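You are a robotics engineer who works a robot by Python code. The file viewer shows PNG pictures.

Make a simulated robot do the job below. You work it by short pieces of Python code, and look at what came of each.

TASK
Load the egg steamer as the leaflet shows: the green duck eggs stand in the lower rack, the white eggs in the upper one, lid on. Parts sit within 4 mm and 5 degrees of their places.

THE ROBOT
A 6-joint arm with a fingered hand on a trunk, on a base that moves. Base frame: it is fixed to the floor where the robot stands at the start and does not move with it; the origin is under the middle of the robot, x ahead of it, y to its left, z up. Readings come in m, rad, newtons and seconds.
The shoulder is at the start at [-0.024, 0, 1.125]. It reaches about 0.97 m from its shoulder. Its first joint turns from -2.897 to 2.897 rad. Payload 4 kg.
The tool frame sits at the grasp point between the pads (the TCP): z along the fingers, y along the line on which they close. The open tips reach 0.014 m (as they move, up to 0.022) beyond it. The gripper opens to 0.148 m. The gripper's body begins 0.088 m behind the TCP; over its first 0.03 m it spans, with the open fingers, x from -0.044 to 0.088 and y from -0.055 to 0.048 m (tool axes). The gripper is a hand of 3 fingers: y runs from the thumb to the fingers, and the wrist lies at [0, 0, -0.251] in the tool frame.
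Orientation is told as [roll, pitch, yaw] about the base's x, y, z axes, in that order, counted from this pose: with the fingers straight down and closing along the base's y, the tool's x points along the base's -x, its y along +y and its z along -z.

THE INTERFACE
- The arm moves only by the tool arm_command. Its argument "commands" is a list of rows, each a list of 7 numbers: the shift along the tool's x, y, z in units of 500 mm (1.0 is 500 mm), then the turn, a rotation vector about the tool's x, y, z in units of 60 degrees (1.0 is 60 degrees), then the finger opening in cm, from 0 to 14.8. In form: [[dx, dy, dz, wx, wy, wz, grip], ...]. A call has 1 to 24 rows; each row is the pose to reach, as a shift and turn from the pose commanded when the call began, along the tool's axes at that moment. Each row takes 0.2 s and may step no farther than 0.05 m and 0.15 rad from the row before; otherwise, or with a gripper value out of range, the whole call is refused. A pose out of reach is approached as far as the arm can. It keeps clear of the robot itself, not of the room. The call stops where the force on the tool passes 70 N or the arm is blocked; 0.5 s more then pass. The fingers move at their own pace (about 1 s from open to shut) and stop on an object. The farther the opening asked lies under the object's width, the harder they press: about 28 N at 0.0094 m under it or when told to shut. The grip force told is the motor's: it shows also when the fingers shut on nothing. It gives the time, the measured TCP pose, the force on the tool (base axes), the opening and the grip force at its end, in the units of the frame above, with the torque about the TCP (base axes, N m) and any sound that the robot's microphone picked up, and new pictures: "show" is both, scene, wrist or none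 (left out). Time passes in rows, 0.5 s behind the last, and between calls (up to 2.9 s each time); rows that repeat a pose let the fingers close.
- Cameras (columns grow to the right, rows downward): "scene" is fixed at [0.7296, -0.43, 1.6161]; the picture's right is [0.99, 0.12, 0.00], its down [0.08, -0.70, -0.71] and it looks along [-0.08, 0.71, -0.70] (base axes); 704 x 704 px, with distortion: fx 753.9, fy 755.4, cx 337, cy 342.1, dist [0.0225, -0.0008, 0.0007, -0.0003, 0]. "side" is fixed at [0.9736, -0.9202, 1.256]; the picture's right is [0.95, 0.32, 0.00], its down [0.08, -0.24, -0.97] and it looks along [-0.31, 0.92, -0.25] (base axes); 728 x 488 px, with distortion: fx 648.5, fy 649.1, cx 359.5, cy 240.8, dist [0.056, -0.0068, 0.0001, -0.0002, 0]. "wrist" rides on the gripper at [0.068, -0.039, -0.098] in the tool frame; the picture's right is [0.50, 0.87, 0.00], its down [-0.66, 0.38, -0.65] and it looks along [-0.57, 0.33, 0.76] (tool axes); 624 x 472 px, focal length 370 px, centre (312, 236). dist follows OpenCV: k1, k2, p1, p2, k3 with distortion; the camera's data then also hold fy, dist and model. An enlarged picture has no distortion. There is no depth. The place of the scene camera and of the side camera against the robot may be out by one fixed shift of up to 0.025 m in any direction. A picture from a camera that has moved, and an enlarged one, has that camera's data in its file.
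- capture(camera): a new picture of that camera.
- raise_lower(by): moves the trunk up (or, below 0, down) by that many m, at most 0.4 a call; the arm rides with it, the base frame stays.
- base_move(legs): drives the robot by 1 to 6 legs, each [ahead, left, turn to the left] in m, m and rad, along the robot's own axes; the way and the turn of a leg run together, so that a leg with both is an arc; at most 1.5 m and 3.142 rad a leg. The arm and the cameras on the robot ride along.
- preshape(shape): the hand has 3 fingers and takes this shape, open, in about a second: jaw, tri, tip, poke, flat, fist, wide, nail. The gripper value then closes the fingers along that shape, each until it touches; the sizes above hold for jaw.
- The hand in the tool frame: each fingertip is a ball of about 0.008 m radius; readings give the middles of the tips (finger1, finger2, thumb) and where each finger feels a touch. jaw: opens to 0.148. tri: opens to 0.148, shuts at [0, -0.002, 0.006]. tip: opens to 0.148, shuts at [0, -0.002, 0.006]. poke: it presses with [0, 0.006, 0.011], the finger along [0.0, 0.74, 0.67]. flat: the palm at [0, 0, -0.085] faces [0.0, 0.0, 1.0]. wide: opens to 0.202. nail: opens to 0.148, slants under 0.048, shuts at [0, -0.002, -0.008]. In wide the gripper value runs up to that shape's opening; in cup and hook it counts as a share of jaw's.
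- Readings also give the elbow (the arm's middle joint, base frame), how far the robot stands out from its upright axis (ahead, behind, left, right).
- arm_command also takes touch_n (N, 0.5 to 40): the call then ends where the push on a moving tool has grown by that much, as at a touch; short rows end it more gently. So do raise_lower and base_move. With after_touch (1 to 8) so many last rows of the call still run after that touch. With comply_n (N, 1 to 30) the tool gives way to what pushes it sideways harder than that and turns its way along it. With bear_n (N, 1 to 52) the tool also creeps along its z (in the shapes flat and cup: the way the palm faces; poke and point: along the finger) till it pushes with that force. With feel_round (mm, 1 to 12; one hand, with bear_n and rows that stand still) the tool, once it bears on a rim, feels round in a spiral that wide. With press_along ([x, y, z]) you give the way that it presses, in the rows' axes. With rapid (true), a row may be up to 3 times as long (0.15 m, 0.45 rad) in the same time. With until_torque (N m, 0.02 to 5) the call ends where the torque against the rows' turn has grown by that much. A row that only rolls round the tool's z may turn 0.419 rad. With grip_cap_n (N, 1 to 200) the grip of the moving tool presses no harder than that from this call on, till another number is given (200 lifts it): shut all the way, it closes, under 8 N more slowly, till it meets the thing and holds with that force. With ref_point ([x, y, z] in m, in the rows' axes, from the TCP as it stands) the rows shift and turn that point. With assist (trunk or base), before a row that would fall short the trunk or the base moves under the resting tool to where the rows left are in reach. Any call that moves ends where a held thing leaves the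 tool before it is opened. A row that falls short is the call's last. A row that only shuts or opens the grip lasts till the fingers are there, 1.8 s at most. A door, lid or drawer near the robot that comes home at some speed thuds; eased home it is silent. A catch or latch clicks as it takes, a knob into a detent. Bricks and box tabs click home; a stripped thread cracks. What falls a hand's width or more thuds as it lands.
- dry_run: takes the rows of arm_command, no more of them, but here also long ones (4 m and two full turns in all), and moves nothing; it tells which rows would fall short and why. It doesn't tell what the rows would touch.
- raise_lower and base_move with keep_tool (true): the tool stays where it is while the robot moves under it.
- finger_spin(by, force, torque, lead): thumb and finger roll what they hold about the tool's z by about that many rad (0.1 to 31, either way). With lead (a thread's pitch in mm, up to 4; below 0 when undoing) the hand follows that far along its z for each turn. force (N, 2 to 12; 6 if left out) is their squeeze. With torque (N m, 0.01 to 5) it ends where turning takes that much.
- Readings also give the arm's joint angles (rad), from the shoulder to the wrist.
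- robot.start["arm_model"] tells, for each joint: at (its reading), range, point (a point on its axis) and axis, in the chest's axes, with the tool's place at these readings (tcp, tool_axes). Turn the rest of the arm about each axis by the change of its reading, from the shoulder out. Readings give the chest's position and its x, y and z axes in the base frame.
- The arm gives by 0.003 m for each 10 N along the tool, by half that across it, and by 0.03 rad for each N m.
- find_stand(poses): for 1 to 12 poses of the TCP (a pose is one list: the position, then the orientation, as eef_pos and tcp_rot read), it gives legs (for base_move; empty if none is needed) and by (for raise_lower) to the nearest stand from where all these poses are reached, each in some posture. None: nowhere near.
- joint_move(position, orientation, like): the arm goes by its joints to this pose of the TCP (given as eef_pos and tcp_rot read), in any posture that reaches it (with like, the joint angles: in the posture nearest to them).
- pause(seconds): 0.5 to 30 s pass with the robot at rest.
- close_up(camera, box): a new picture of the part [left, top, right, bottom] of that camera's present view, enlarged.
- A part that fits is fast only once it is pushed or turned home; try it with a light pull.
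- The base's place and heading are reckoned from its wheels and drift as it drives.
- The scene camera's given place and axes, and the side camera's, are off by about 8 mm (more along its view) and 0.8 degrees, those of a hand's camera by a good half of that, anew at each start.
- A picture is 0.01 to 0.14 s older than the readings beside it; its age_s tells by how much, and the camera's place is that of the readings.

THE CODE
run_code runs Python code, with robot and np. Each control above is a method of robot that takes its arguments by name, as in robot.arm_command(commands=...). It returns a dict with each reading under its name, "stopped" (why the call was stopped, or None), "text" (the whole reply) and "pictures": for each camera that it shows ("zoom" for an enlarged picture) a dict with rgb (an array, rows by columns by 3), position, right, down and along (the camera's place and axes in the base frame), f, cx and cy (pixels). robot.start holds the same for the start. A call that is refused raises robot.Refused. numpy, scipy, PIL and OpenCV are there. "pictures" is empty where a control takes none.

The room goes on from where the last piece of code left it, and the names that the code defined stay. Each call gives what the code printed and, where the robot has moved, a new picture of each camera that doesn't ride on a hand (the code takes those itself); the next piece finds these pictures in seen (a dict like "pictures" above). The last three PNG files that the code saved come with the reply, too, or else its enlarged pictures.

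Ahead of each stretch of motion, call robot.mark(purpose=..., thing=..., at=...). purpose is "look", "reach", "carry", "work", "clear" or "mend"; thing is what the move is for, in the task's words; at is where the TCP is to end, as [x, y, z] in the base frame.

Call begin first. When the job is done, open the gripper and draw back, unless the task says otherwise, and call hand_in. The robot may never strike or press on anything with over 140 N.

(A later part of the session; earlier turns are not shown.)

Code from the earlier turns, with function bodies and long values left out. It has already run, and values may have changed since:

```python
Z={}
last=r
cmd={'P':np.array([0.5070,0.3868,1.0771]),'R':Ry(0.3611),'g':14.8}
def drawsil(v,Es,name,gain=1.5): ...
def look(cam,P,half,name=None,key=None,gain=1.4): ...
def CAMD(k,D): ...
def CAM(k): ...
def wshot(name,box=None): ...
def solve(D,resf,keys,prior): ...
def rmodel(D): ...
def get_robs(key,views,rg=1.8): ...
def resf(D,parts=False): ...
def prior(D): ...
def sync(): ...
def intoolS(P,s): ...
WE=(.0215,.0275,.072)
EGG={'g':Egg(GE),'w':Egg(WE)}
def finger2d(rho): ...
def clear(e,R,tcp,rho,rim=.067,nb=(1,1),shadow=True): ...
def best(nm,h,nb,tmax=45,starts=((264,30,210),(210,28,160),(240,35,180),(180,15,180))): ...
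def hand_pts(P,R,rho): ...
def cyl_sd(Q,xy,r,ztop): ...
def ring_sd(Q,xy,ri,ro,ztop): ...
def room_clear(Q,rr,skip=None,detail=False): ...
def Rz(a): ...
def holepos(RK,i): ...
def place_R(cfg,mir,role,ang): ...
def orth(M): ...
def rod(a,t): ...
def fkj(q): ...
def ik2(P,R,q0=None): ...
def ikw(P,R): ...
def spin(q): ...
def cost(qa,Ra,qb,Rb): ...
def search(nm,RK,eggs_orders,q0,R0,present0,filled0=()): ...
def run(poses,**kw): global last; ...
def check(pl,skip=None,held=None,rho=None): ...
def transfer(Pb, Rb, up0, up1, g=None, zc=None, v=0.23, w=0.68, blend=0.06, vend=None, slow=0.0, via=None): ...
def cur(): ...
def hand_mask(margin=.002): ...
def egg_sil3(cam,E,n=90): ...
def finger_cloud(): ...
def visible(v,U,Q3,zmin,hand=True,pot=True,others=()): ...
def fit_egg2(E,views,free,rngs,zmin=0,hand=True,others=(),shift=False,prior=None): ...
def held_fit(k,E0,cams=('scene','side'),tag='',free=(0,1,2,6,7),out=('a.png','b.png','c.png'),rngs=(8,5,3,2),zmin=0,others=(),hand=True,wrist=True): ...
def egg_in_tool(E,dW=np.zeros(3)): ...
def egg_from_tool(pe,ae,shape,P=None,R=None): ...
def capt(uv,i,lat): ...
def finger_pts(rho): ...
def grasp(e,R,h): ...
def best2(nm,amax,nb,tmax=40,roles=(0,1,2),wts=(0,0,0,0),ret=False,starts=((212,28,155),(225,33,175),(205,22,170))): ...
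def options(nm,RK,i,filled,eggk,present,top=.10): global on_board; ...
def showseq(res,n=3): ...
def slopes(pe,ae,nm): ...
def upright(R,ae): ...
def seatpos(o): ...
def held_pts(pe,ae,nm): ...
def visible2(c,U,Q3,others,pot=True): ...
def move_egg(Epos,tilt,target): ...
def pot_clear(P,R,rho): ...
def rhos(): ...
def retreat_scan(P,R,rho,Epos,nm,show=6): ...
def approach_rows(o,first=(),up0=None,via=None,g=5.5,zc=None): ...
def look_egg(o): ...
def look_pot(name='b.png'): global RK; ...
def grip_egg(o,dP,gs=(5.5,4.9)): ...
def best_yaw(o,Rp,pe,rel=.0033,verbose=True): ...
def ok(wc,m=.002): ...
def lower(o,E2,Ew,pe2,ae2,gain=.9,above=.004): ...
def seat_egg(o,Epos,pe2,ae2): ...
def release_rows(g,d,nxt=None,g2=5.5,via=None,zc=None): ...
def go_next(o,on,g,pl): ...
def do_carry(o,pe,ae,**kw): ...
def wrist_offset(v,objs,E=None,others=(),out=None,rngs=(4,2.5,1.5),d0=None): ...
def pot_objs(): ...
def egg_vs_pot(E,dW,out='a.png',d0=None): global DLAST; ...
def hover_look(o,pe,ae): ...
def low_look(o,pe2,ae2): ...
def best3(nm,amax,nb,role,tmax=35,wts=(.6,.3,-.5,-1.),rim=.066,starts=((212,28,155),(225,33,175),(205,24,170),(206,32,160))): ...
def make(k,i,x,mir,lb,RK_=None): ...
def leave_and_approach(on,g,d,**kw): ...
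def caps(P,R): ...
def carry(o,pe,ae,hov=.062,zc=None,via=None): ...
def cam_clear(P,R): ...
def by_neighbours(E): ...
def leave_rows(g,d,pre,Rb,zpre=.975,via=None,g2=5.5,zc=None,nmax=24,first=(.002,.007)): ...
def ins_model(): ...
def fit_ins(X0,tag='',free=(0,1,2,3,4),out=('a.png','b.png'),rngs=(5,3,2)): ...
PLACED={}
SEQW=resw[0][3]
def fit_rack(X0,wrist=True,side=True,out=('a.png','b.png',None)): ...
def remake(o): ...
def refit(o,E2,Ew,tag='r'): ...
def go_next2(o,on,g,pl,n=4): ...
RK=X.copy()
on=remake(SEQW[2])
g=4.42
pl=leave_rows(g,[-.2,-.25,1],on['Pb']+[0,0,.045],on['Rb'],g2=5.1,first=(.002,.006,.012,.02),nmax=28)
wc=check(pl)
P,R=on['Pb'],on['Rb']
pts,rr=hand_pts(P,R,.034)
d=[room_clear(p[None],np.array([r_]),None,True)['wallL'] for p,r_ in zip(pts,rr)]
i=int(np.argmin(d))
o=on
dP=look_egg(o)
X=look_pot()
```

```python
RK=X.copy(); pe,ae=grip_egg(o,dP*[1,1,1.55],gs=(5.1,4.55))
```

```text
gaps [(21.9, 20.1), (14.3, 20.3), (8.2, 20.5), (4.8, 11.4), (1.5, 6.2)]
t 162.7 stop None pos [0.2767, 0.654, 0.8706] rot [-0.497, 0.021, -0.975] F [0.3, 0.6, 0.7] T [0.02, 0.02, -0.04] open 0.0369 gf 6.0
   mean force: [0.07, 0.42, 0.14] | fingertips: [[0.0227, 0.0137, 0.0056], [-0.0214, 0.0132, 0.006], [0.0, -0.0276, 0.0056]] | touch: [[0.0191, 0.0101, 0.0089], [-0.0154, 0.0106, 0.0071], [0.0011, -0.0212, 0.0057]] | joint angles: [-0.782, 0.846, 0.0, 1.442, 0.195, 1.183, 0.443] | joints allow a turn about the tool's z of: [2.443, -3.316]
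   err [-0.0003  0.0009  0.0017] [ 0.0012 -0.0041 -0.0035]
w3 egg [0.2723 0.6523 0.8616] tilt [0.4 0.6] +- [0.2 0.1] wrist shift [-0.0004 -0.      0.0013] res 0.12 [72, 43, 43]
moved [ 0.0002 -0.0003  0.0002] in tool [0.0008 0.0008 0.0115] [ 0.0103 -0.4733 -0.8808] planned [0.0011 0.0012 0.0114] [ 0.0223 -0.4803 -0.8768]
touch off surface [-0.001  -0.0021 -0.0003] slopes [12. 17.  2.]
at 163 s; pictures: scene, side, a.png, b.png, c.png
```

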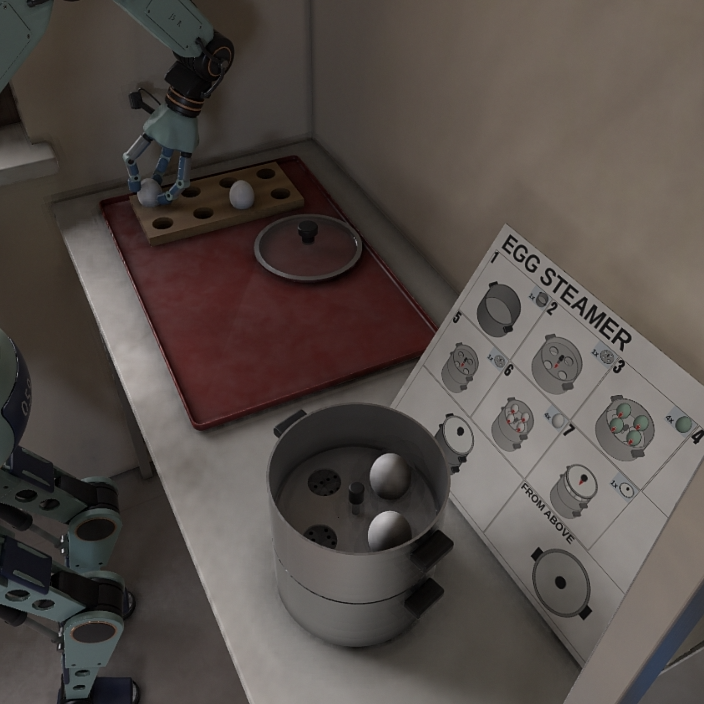

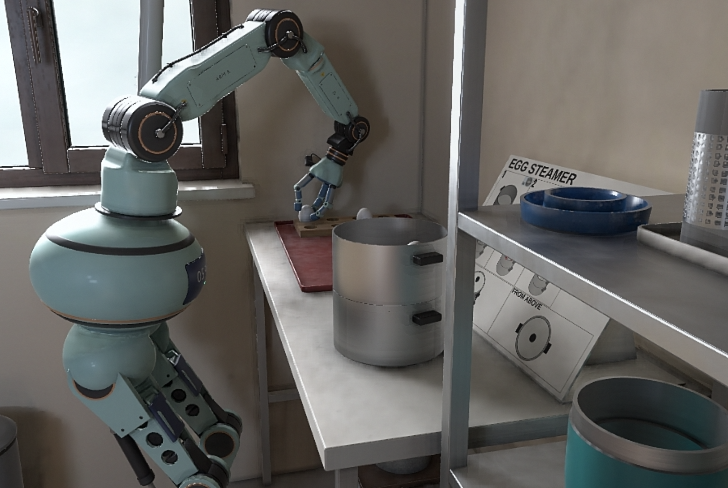

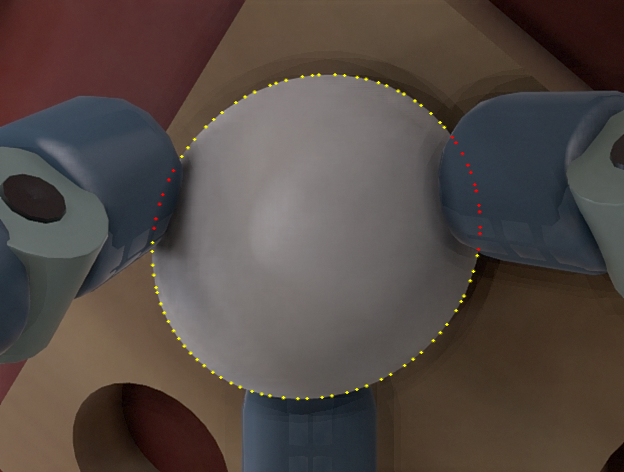

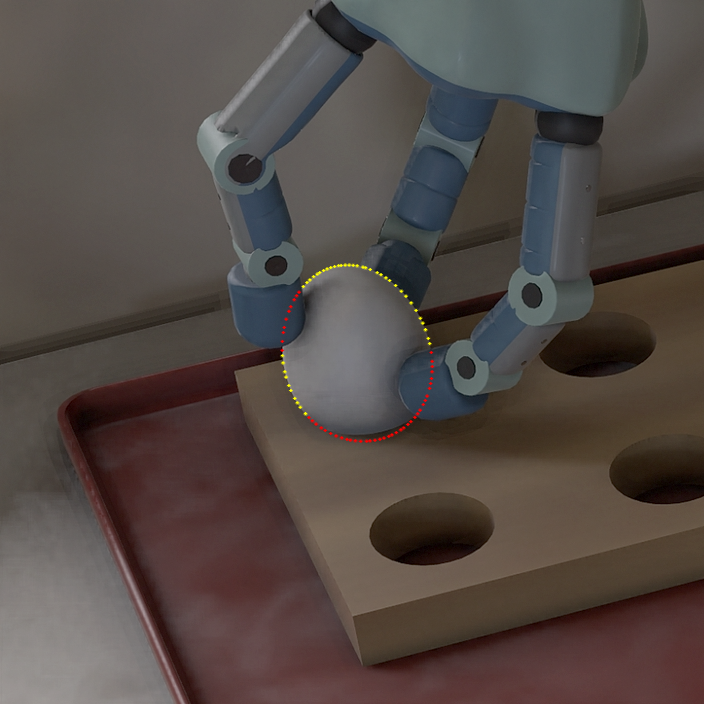

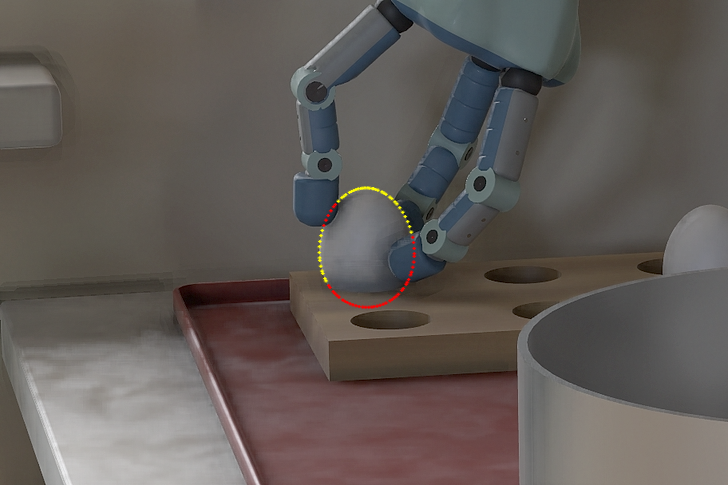

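```python
res=do_carry(o,pe,ae,hov=.065)
if res: E2,Ew,pe2,ae2=res; slopes(pe2,ae2,'w')
```

```text
yaw -0.5 held {'wall': 3.9, 'knob': 3.8, 'floor': 5.6, 'egg3': 19.0, 'egg0': 10.2} open {'wall': 1.3, 'knob': 5.4, 'floor': 4.9, 'egg3': 18.2, 'egg0': 10.4}
rows 24 step 0.042 turn 0.057 dq [0.1  0.1  0.   0.19 0.01 0.1  0.05] J6min 1.18 J7 -0.06 0.47 q end [ 0.65  0.85  0.    0.9   0.07  1.78 -0.06]
   near {'wallL': 22, 'board': -5, 'pot': 17}
t 168.0 stop None pos [0.6657, 0.0355, 1.0279] rot [-0.495, 0.01, -1.818] F [-0.1, -0.1, -0.2] T [0.03, 0.0, -0.02] open 0.0369 gf 5.1
   fingertips: [[0.0225, 0.0126, 0.0058], [-0.0211, 0.013, 0.0059], [0.0, -0.0276, 0.0056]] | touch: [[0.0193, 0.0107, 0.0081], [-0.0155, 0.0098, 0.0077], [0.0009, -0.0211, 0.0063]] | joint angles: [0.646, 0.848, 0.0, 0.904, 0.065, 1.78, -0.058] | joints allow a turn about the tool's z of: [2.967, -2.793]
   err [-0.0005 -0.0008 -0.0017] [0.0002 0.0019 0.001 ]
w3 egg [0.6603 0.0377 1.0179] tilt [0.5 2.3] +- [0.2 0.2] wrist shift [-0.0017 -0.0003  0.0003] res 0.27 [69, 35, 43]
in tool [0.001  0.0012 0.0118] [ 0.0112 -0.44   -0.8979]
wrist offset [-0.0025  0.0002  0.0007  0.0047 -0.0021 -0.0001] res 0.12 inliers 167 [75, 72, 16, 13]
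egg by wrist+pot [0.6597 0.0387 1.018 ] by fixed [0.6603 0.0377 1.0179]
target [0.6618 0.0383 0.9541]
touch off surface [-0.0006 -0.0024  0.0002] slopes [14. 16.  1.]
at 168 s; pictures: scene, side, b.png, c.png, a.png
```

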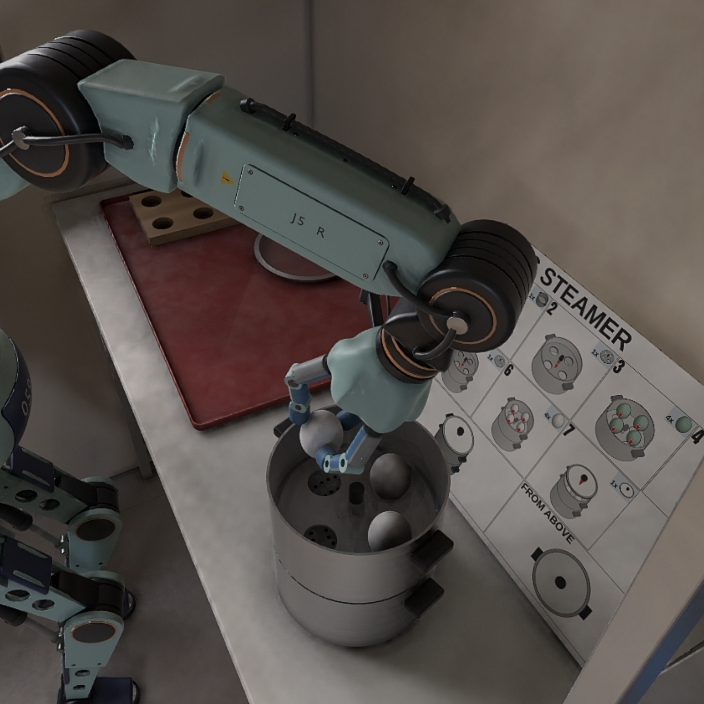

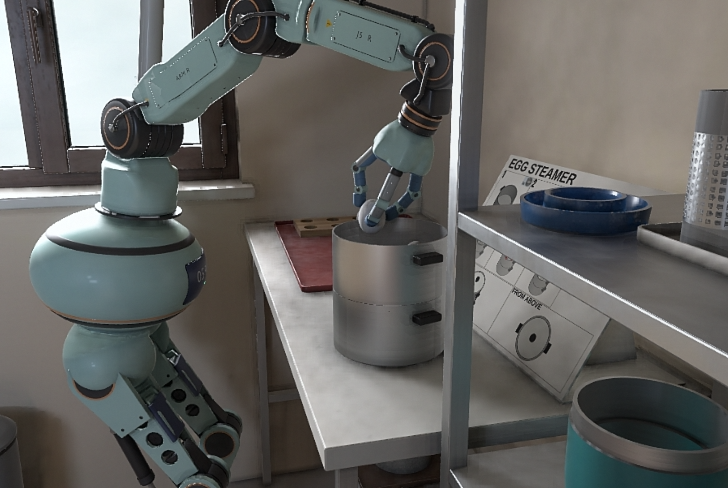

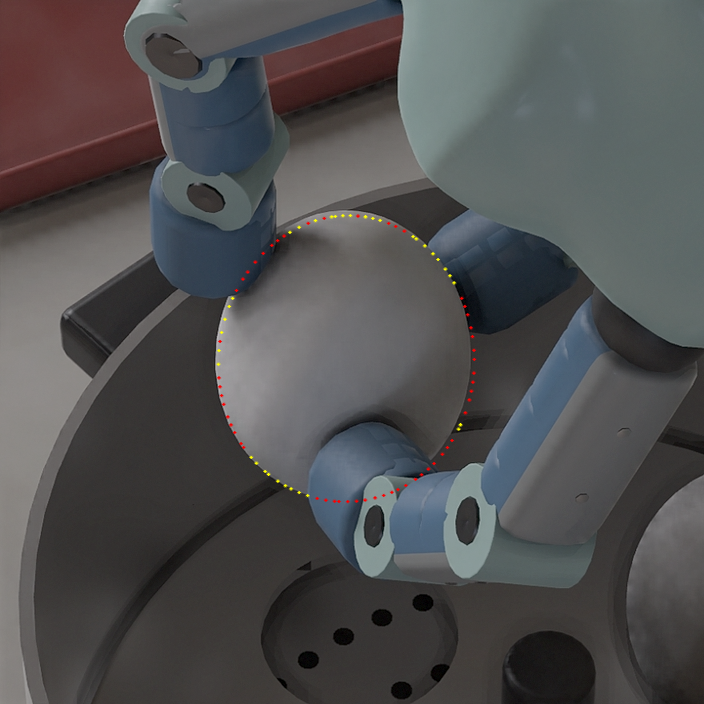

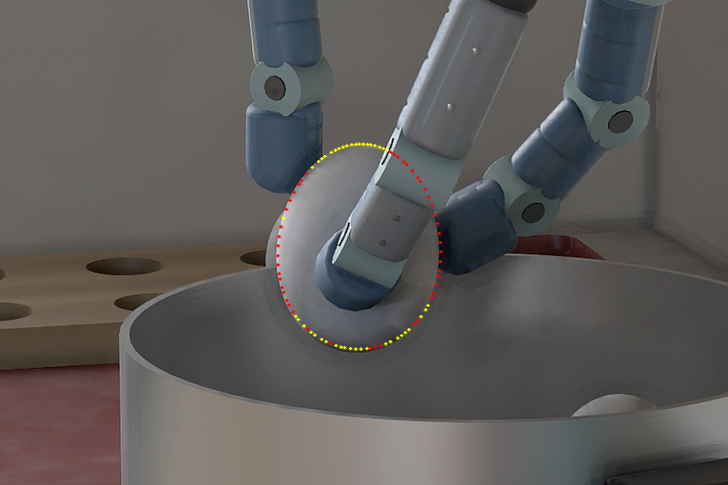

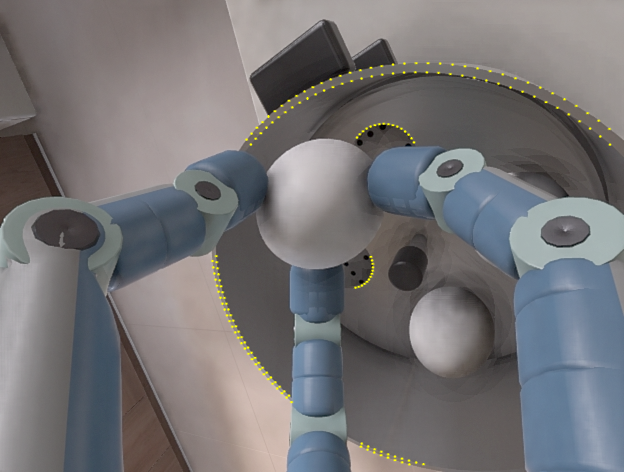

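```python
E2,pe2,ae2=refit(o,E2,Ew); print(E2,pe2,ae2)
Rp=upright(cmd['R'],ae2); dy=best_yaw(o,Rp,pe2)
R_=Rz(dy)@Rp; P_=seatpos(o)-R_@pe2
for dz in (0,.01,.02,.03,.04,.05,.06): print(dz,pot_clear(P_+[0,0,dz],R_,rhos()))
```

```text
refit [0.6596 0.0387 1.0177] [-0.9  2.7] [-0.0025  0.0006 -0.0003] 0.28 [71, 65, 67]
[ 0.6596  0.0387  1.0177  0.0215  0.0274  0.0826 -0.0163  0.0478] [0.0012 0.0011 0.0115] [ 0.0378 -0.438  -0.8982]
yaw 2.5 held {'wall': 3.5, 'knob': 2.7, 'floor': 6.1, 'egg3': 19.1, 'egg0': 13.8} open {'wall': 0.9, 'knob': 4.2, 'floor': 5.3, 'egg3': 18.2, 'egg0': 13.9}
0 {'wall': 3.5, 'knob': 2.7, 'floor': 6.1, 'egg3': 19.1, 'egg0': 13.8}
0.01 {'wall': 3.5, 'knob': 2.9, 'floor': 16.1, 'egg3': 25.6, 'egg0': 18.2}
0.02 {'wall': 3.5, 'knob': 5.1, 'floor': 26.1, 'egg3': 32.6, 'egg0': 22.3}
0.03 {'wall': 3.5, 'knob': 7.5, 'floor': 36.1, 'egg3': 39.1, 'egg0': 26.8}
0.04 {'wall': 6.3, 'knob': 13.5, 'floor': 46.1, 'egg3': 45.7, 'egg0': 32.3}
0.05 {'wall': 13.3, 'knob': 21.1, 'floor': 56.1, 'egg3': 52.2, 'egg0': 38.8}
0.06 {'wall': 21.0, 'knob': 29.3, 'floor': 66.1, 'egg3': 59.0, 'egg0': 45.7}
at 168 s; pictures: b.png
```

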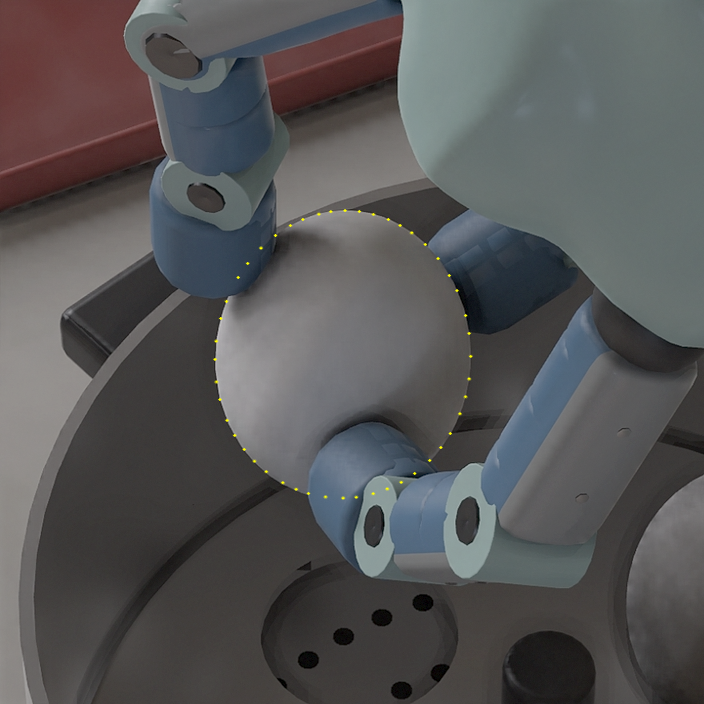

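```python
E2,Ew,pe2,ae2=lower(o,E2,Ew,pe2,ae2,gain=.8); slopes(pe2,ae2,'w')
```

```text
yaw 2.5 held {'wall': 3.5, 'knob': 2.7, 'floor': 6.1, 'egg3': 19.1, 'egg0': 13.8} open {'wall': 0.9, 'knob': 4.2, 'floor': 5.3, 'egg3': 18.2, 'egg0': 13.9}
t 169.5 stop None pos [0.6686, 0.0366, 0.9696] rot [-0.462, 0.039, -1.778] F [0.5, -0.1, -1.0] T [0.01, 0.05, 0.02] open 0.0378 gf 5.3
   fingertips: [[0.0225, 0.0126, 0.0058], [-0.0211, 0.013, 0.0059], [0.0, -0.0276, 0.0056]] | touch: [[0.0193, 0.0102, 0.0081], [-0.0159, 0.0102, 0.0071], [0.0015, -0.0213, 0.0058]] | joint angles: [0.641, 0.88, 0.0, 1.004, 0.073, 1.614, -0.112] | joints allow a turn about the tool's z of: [2.967, -2.793]
   err [ 0.0005  0.0006 -0.0005] [ 0.0071  0.0014 -0.0033]
w3 egg [0.6639 0.0377 0.9578] tilt [2.3 0.5] +- [0.2 0.2] wrist shift [0. 0. 0.] res 0.15 [71]
in tool [0.0007 0.0012 0.0122] [ 0.0004 -0.4312 -0.9023]
wrist offset [-0.0024  0.0006  0.0021  0.0018  0.0003  0.0009] res 0.18 inliers 80 [38, 38, 9]
egg by wrist+pot [0.6616 0.0385 0.9598] by fixed [0.6639 0.0377 0.9578]
target [0.6618 0.0383 0.9541]
touch off surface [-0.0005 -0.0018  0.0004] slopes [14. 17.  3.]
at 170 s; pictures: scene, side, b.png, a.png, c.png
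```

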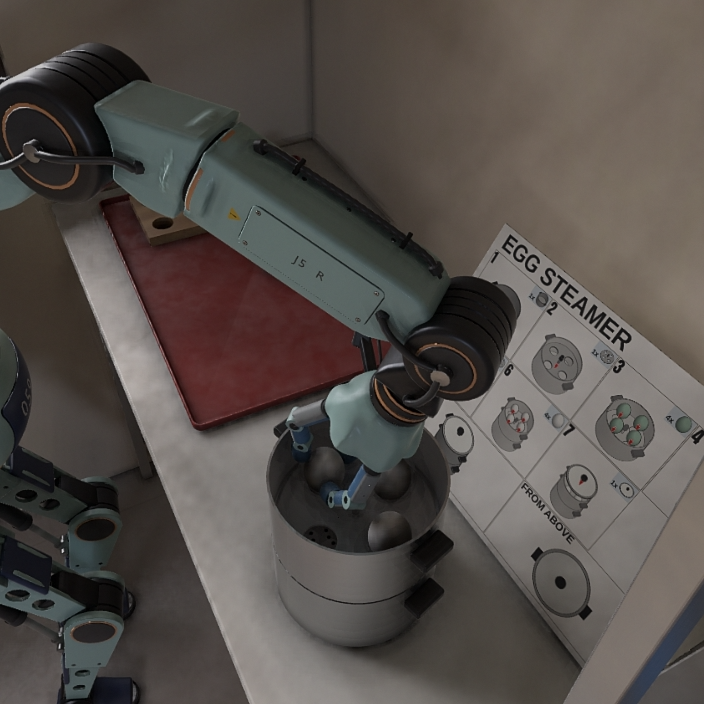

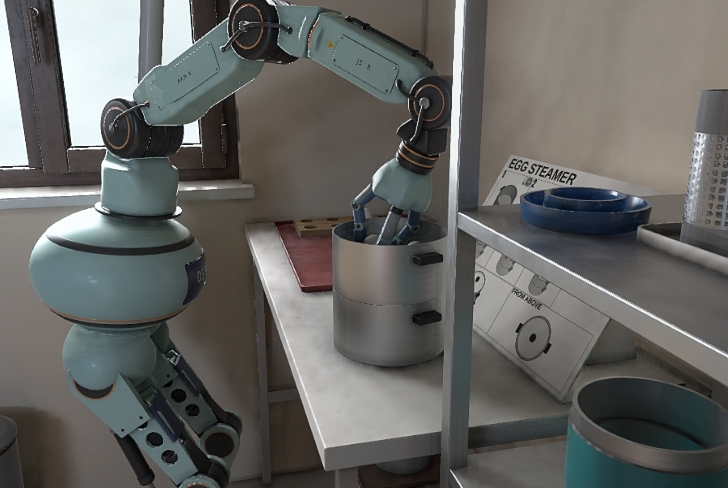

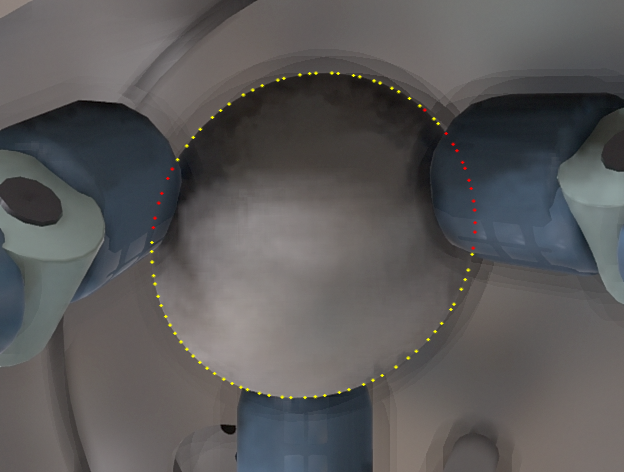

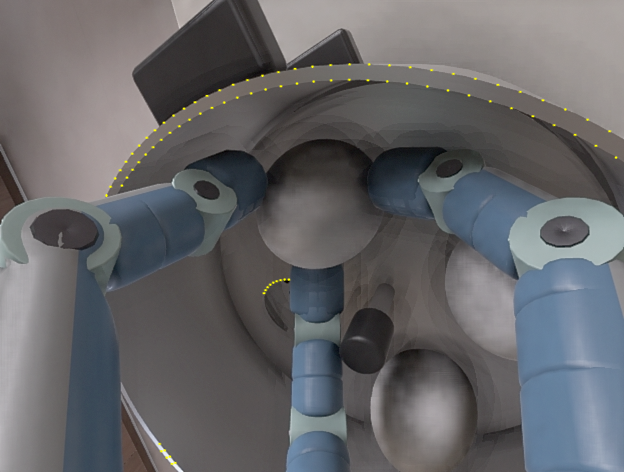

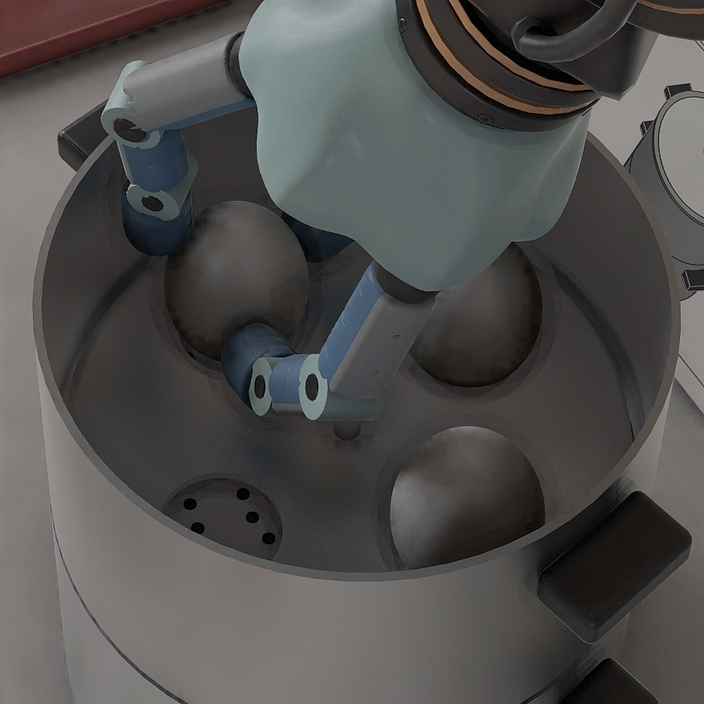

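```python
t='%.1f'%last['t']; print([k for k in Z if t in k])
look('scene',Ew,45,key='sx')
for rep in range(2):
    E=E2.copy(); E[:3]=Ew
    E,dW,obs,e_,sd=fit_egg2(E,['wz'+t,'sx'],(0,1,2,6,7),(9,6,4,2.5),RK[2]+.001,True,list(PLACED.values()),shift=True)
    print(E[:3],np.degrees(E[6:8]).round(1),dW,e_,[int(x[1].sum()) for x in obs])
    E1,_,obs,e_,sd=fit_egg2(E,['sx'],(0,1,6,7),(5,3,2),zmin=RK[2]+.003,others=list(PLACED.values())); print(' scene only',E1[:3],np.degrees(E1[6:8]).round(1),np.degrees(sd[2:4]),e_,obs[0][1].sum())
    look('scene',Ew,45,key='sx')
drawsil('sx',[E],'b.png',1.6)
```

```text
['w169.5', 'wz169.5']
[0.6619 0.0383 0.9601] [0.8 0.5] [-0.002   0.0005  0.0018] 0.2705745756715962 [68, 62]
 scene only [0.6619 0.0383 0.9601] [-0.1  0.6] [0.138  0.1692] 0.19715096993187345 62
[0.6619 0.0385 0.9599] [0.8 0.5] [-0.0021  0.0006  0.0017] 0.28442219907279886 [68, 61]
 scene only [0.6619 0.0384 0.9599] [-0.1  0.5] [0.1451 0.1776] 0.19301846113958787 59
at 170 s; pictures: b.png
```

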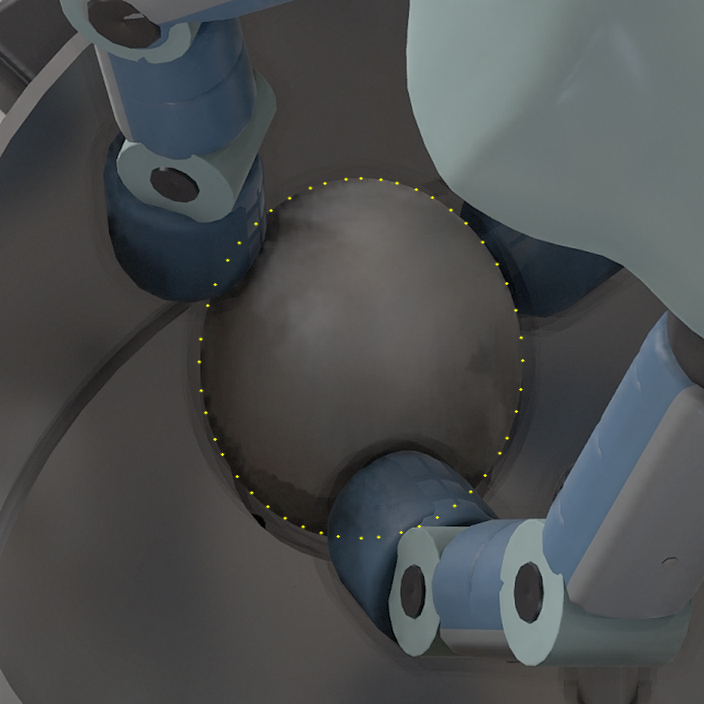

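```python
E2,Ew,dret=seat_egg(o,(Ew+E[:3])/2,pe2,ae2)
```

```text
t 171.2 stop stopped in row 6: the force on the tool changed by as much as was asked; the commanded pose now lies on the row's line, as far along as the tool got pos [0.668, 0.0356, 0.9642] rot [-0.46, 0.039, -1.776] F [0.0, -0.1, 0.9] T [0.01, 0.0, 0.0] open 0.0383 gf 6.4
   fingertips: [[0.0228, 0.0124, 0.0045], [-0.0216, 0.0122, 0.0044], [0.0, -0.0276, 0.0056]] | touch: [[0.0179, 0.0115, 0.0075], [-0.0159, 0.0105, 0.0081], [0.0003, -0.0213, 0.0058]] | joint angles: [0.641, 0.885, 0.0, 1.007, 0.073, 1.606, -0.112] | joints allow a turn about the tool's z of: [2.967, -2.793] | stopped in row 6: the force on the tool changed by as much as was asked; the commanded pose now lies on the row's line, as far along as the tool got
   err [-0.0002 -0.0003  0.    ] [ 0.0067 -0.0005 -0.0013]
stopped at [ 0.      0.     -0.0002]
w3 egg [0.664  0.037  0.9536] tilt [2.4 0.4] +- [0.2 0.2] wrist shift [0. 0. 0.] res 0.15 [66]
in tool [0.0006 0.0009 0.0119] [-0.0012 -0.4303 -0.9027]
wrist offset [-0.0023  0.0011  0.0002 -0.0021 -0.0013 -0.    ] res 0.2 inliers 70 [33, 34, 12]
egg by wrist+pot [0.6618 0.0379 0.9539] by fixed [0.664  0.037  0.9536]
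target [0.6618 0.0383 0.9541]
{'wall': 1.8, 'knob': 4.1, 'floor': 5.4, 'egg3': 17.6, 'egg0': 14.0}
  dir [ 0.1 -0. ] room 2.0 egg 2.0
  dir [ 0.1 -0.1] room 2.1 egg 1.9
  dir [ 0.2 -0.2] room 2.0 egg 1.9
  dir [-0. -0.] room 1.8 egg 1.9
at 171 s; pictures: scene, side, b.png, a.png
```

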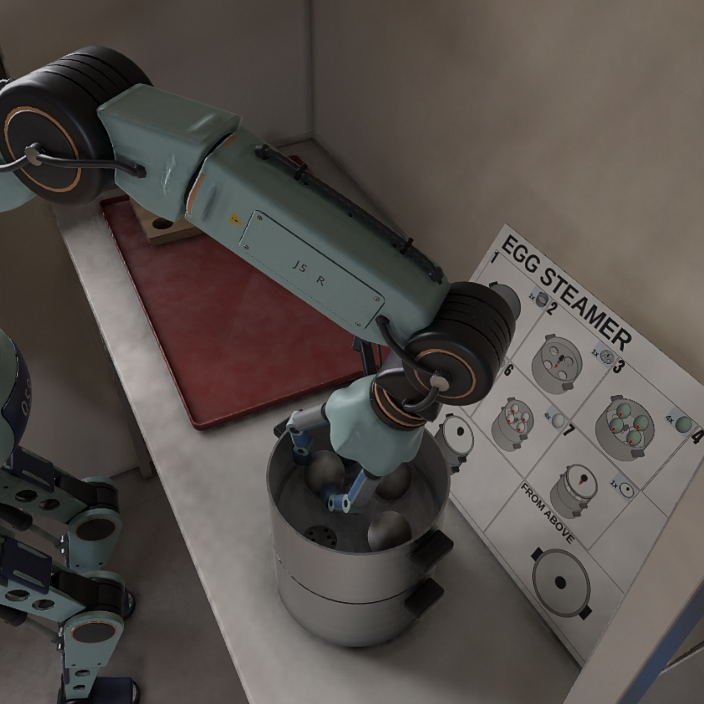

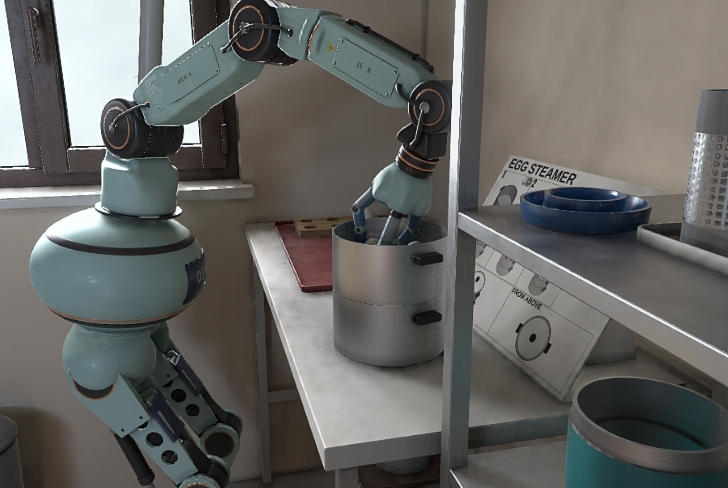

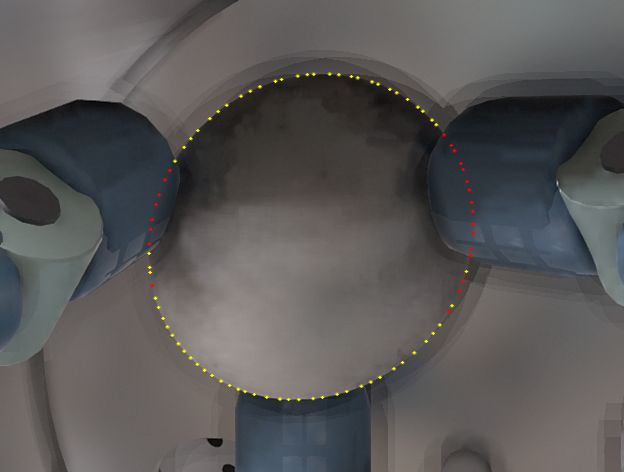

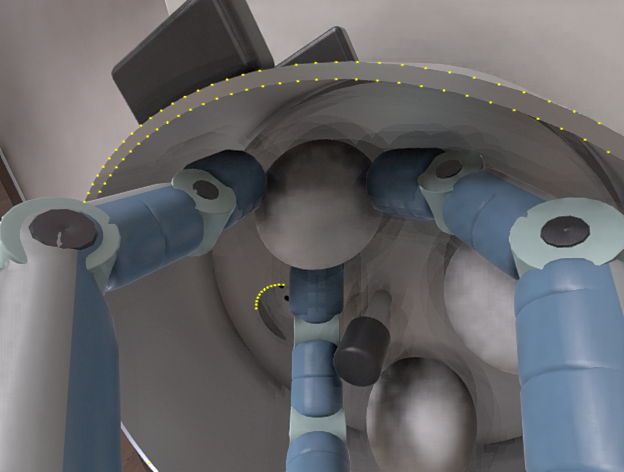

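```python
PLACED[o['hole']]=np.r_[seatpos(o),WE,0,0]
on=remake(SEQW[3]); print({k:(np.round(v,4).tolist() if isinstance(v,np.ndarray) and v.ndim==1 else v) for k,v in on.items() if not (isinstance(v,np.ndarray) and v.ndim==2)})
print('place clear',pot_clear(on['P'],on['R'],on['rho']-.002),pot_clear(on['P'],on['R'],on['rho']+.001))
g=4.42
pl=leave_rows(g,[.1,-.07,1],on['Pb']+[0,0,.045],on['Rb'],g2=5.1,first=(.002,.006,.012,.02),nmax=28); print(len(pl)); wc=check(pl); print(wc)
for P,R,gg in pl: print(np.round(P,4),gg)
```

```text
w2 2 lean 32 24 qb [-0.59  1.    0.    1.03  0.08  1.37  0.49] q [ 0.64  0.82  0.    1.11 -0.18  1.41 -0.54] hover q [ 0.65  0.73  0.    0.99 -0.18  1.62 -0.59] [16. 15.  2.] {'board': 5}
{'egg': 'w2', 'hole': 2, 'mir': 0, 'cfg': [329.1308, 23.1575, 155.8092], 'h': np.float64(0.006328941941382771), 'P': [0.6698, -0.0302, 0.9655], 'q': [0.6401, 0.8237, 0.0, 1.1115, -0.183, 1.4132, -0.5379], 'Pb': [0.4358, 0.669, 0.8727], 'qb': [-0.5918, 1.0012, 0.0, 1.0301, 0.0833, 1.374, 0.4893], 'ld': np.float64(24.351401860402518), 'lb': 32, 'rho': [0.0292, 0.027, 0.0278], 'tcp': [0.0037, 0.0007, 0.0114], 'el': [15.6184, 15.3202, 2.4553]}
place clear {'wall': 3.4, 'knob': 1.8, 'floor': 6.0, 'egg3': 16.2, 'egg0': 21.1, 'egg1': 4.1} {'wall': 0.9, 'knob': 3.2, 'floor': 5.3, 'egg3': 16.2, 'egg0': 20.2, 'egg1': 2.3}
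25
rows 25 step 0.043 turn 0.050 dq [0.09 0.1  0.   0.16 0.01 0.08 0.05] J6min 1.38 J7 -0.11 0.5 q end [-0.6   0.93  0.    1.03  0.08  1.44  0.5 ]
   near {'w2': 22, 'pot': 4}
{'wallL': 0.08837131276443723, 'wallR': 0.03169375276853498, 'board': 0.04996577088923114, 'w2': 0.022327636249368933, 'lid': 0.09554061498274219, 'leaf': 0.14913240653091386, 'post': 0.208283661395883, 'pot': 0.004176827056557267}
[0.6684 0.0357 0.9662] 4.42
[0.6688 0.0355 0.9702] 4.42
[0.6694 0.035  0.9762] 4.42
[0.6702 0.0345 0.9842] 4.42
[0.6708 0.034  0.9962] 4.42
[0.6709 0.034  1.0272] 4.42
[0.6664 0.0461 1.0651] 5.1
[0.6521 0.0848 1.0677] 5.1
[0.6374 0.1245 1.0614] 5.1
[0.6227 0.1642 1.0551] 5.1
[0.6086 0.2023 1.0491] 5.1
[0.5939 0.242  1.0428] 5.1
[0.5798 0.2801 1.0367] 5.1
[0.5651 0.3198 1.0304] 5.1
[0.5504 0.3594 1.0241] 5.1
[0.5363 0.3976 1.0181] 5.1
[0.5216 0.4372 1.0118] 5.1
[0.5069 0.4769 1.0055] 5.1
[0.4928 0.515  0.9994] 5.1
[0.4781 0.5547 0.9931] 5.1
[0.464  0.5928 0.9871] 5.1
[0.4494 0.6325 0.9808] 5.1
[0.4376 0.6642 0.9595] 5.1
[0.4358 0.669  0.9293] 5.1
[0.4358 0.669  0.9177] 5.1
at 171 s; pictures: none, as the robot has not moved
```

```python
import time
e=EGG['w']; hp,ang=holepos(RK,2)
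def ev(x,mir=0,verbose=False):
    R,ld=place_R(x[:3],mir,0,ang); tcp,rho,el=grasp(e,R,x[3]/1e3); P=hp+[0,0,e.seat]+tcp
    a=pot_clear(P,R,rho-.002); b=pot_clear(P,R,np.full(3,.030)+[.0005,-.0005,0])
    if verbose: print(np.round(x,1),a,b,el.round(1))
    wt=lambda k,v:v-1. if k.startswith('egg') else (v+.8 if k=='wall' else (v-2 if k=='floor' else v))
    vals=np.array([wt(k,v) for c in (a,b) for k,v in c.items()])
    return -np.log(np.exp(-vals*1.5).sum())/1.5-max(0,el.max()-15.7)*.5
x0=np.r_[on['cfg'],on['h']*1e3]; t0=time.time(); print(ev(x0,0,True),time.time()-t0)
rng=np.random.default_rng(0); best=(ev(x0),x0)
t0=time.time()
while time.time()-t0<40:
    x=best[1]+rng.normal(size=4)*[4,1.5,4,.4]*rng.choice([.3,1,2]); s=ev(x)
    if s>best[0]: best=(s,x)
print(ev(best[1],0,True))
```

```text
[329.1  23.2 155.8   6.3] {'wall': 3.4, 'knob': 1.8, 'floor': 6.0, 'egg3': 16.2, 'egg0': 21.1, 'egg1': 4.1} {'wall': -0.1, 'knob': 3.4, 'floor': 5.2, 'egg3': 16.2, 'egg0': 20.1, 'egg1': 2.1} [15.6 15.3  2.5]
0.3002424302773258 0.00574803352355957
[329.   25.5 154.2   6.3] {'wall': 4.0, 'knob': 1.3, 'floor': 5.4, 'egg3': 15.1, 'egg0': 18.8, 'egg1': 4.1} {'wall': 0.7, 'knob': 2.9, 'floor': 4.7, 'egg3': 15.3, 'egg0': 17.8, 'egg1': 2.2} [15.7 15.7  1.7]
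0.4986906583856001
at 171 s; pictures: none, as the robot has not moved
```

```python
on=make('w2',2,np.array([329.,25.2,154.4,6.2]),0,32)
pl=leave_rows(g,[.1,-.07,1],on['Pb']+[0,0,.045],on['Rb'],g2=5.1,first=(.002,.006,.012,.02),nmax=28); wc=check(pl); ok(wc,0)
r=go_next2(o,on,g,pl); o=on; dP=look_egg(o); X=look_pot(); print(X,RK)
```

```text
w2 2 lean 32 23 qb [-0.59  1.03  0.    0.97  0.09  1.43  0.46] q [ 0.63  0.85  0.    1.06 -0.19  1.47 -0.53] hover q [ 0.65  0.77  0.    0.94 -0.2   1.67 -0.59] [16. 16.  2.] {'board': 5}
rows 25 step 0.043 turn 0.051 dq [0.09 0.1  0.   0.16 0.01 0.07 0.05] J6min 1.41 J7 -0.11 0.48 q end [-0.59  0.97  0.    0.98  0.1   1.5   0.47]
   near {'wallR': 23, 'w2': 22, 'pot': 4}
t 173.1 stop None pos [0.6694, 0.0337, 0.9847] rot [-0.46, 0.039, -1.776] F [0.4, 0.7, -0.7] T [-0.01, 0.01, 0.02] open 0.0453 gf 0.1
   fingertips: [[0.0257, 0.0155, 0.0058], [-0.0259, 0.0153, 0.0066], [0.0005, -0.0302, 0.0056]] | joint angles: [0.644, 0.867, 0.0, 0.981, 0.072, 1.648, -0.112] | joints allow a turn about the tool's z of: [2.967, -2.793]
   err [-0.0008 -0.0008  0.0005] [ 0.0067 -0.0005 -0.0013]
t 177.7 stop None pos [0.4352, 0.6688, 0.9192] rot [-0.443, -0.041, -1.101] F [-0.2, -0.1, -0.8] T [-0.01, 0.02, 0.01] open 0.0528 gf 0.0
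   fingertips: [[0.0292, 0.016, 0.0059], [-0.0283, 0.0166, 0.0058], [-0.001, -0.0342, 0.0055]] | joint angles: [-0.592, 0.969, 0.0, 0.962, 0.098, 1.511, 0.475] | joints allow a turn about the tool's z of: [2.443, -3.491]
   err [-0.0009 -0.0004  0.0018] [-0.003   0.0039 -0.0036]
w2 seen off by [ 0.0005 -0.0005 -0.0015] state-cmd [-0.0002  0.0001  0.0019] rot [-0.0029  0.0042 -0.0015] -> correction [ 0.0007 -0.0006 -0.0034] res 0.04 73
rim [0.6994 0.0062] 0.1
 egg 3 [ 0.7351 -0.0266  0.9541] tilt [-1.6 -1.6] [0.8 0.5] 0.06 53
 egg 0 [0.7309 0.0428 0.9541] tilt [-1.1 -1.4] [0.4 0.3] 0.12 66
 egg 1 [0.662  0.0385 0.9541] tilt [1.1 0.6] [0.5 0.4] 0.14 62
fit [0.6985 0.0062 0.9377] tilt deg [0. 0.] yaw 48.54 res 0.08 22
[0.6985 0.0062 0.9377 0.     0.     0.8472] [0.6986 0.0059 0.9377 0.     0.     0.8472]
at 178 s; pictures: scene, side, a.png, b.png
```

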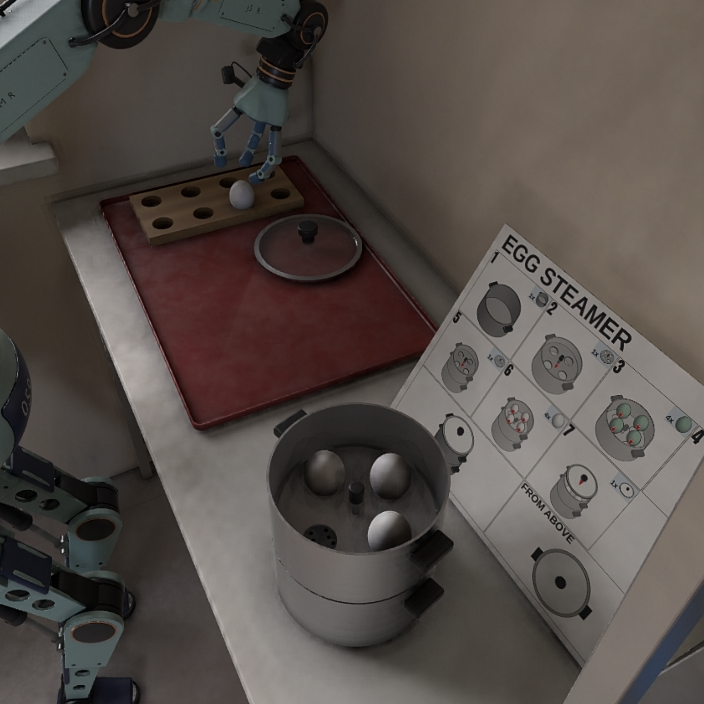

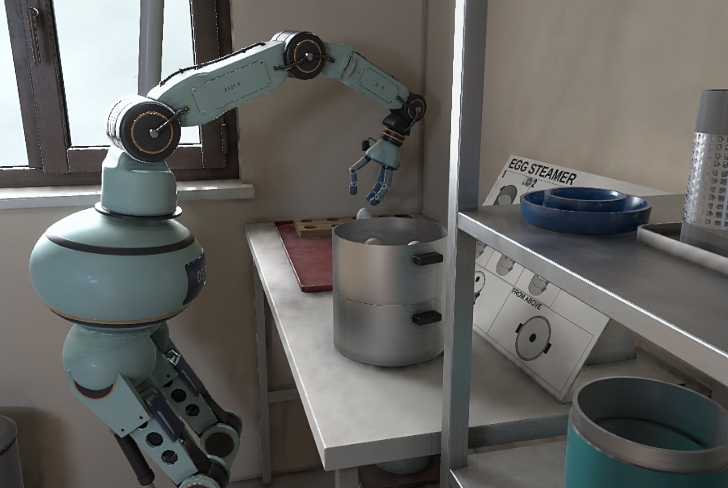

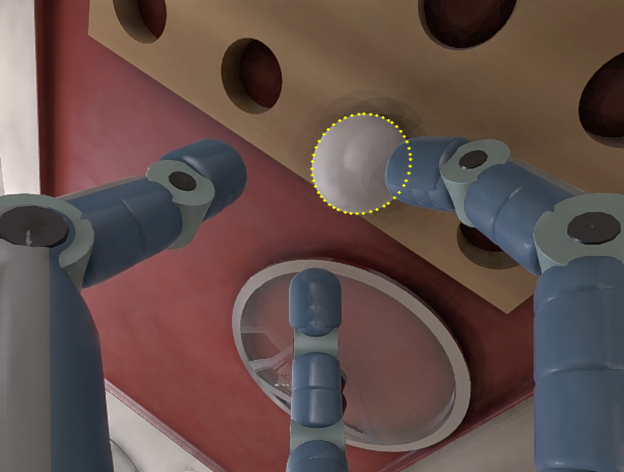

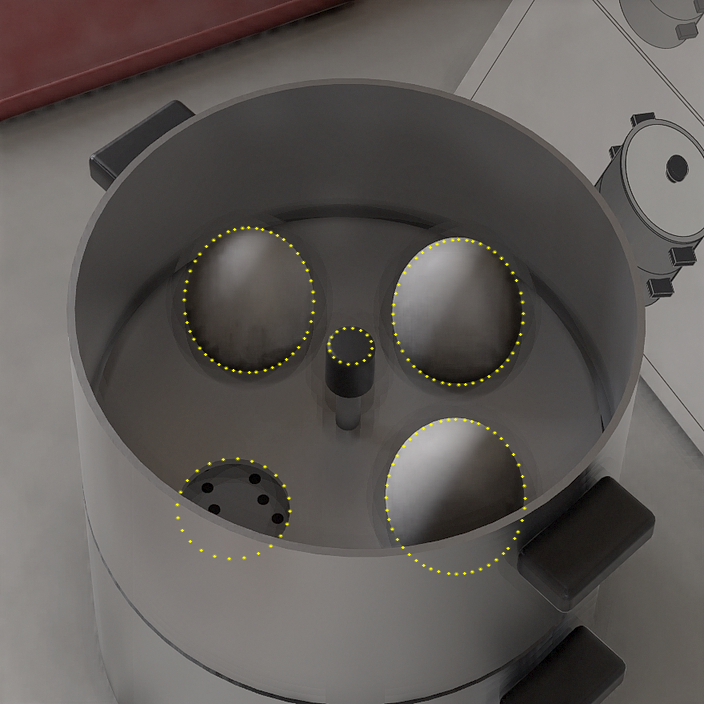

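```python
RK=X.copy(); pe,ae=grip_egg(o,dP*[1,1,1.5],gs=(5.1,4.55))
```

```text
gaps [(21.9, 23.4), (14.1, 23.4), (8.2, 23.3), (4.8, 11.8), (1.6, 6.4)]
t 179.9 stop None pos [0.437, 0.6688, 0.8704] rot [-0.442, -0.039, -1.101] F [-0.1, 1.0, 0.7] T [0.0, 0.03, 0.0] open 0.0428 gf 7.5
   mean force: [-0.16, 0.67, 0.35] | fingertips: [[0.0233, 0.0145, 0.0047], [-0.0215, 0.0119, 0.0039], [0.0005, -0.0267, 0.0046]] | touch: [[0.0176, 0.0107, 0.0062], [-0.016, 0.0092, 0.0057], [-0.0002, -0.021, 0.0049]] | joint angles: [-0.585, 1.04, 0.0, 0.963, 0.098, 1.438, 0.461] | joints allow a turn about the tool's z of: [2.443, -3.316]
   err [0.0004 0.0001 0.0015] [-0.0008  0.004  -0.0035]
w2 egg [0.4324 0.6678 0.8615] tilt [1.9 1.3] +- [0.2 0.1] wrist shift [-0.0006  0.0005  0.0016] res 0.12 [70, 43, 28]
moved [ 0.0002 -0.0001  0.0002] in tool [0.001  0.0007 0.0113] [-0.0786 -0.421  -0.9037] planned [0.001  0.0011 0.0118] [-0.0401 -0.4239 -0.9048]
touch off surface [-0.0015 -0.0016 -0.0003] slopes [19. 16.  3.]
at 180 s; pictures: scene, side, a.png, b.png, c.png
```

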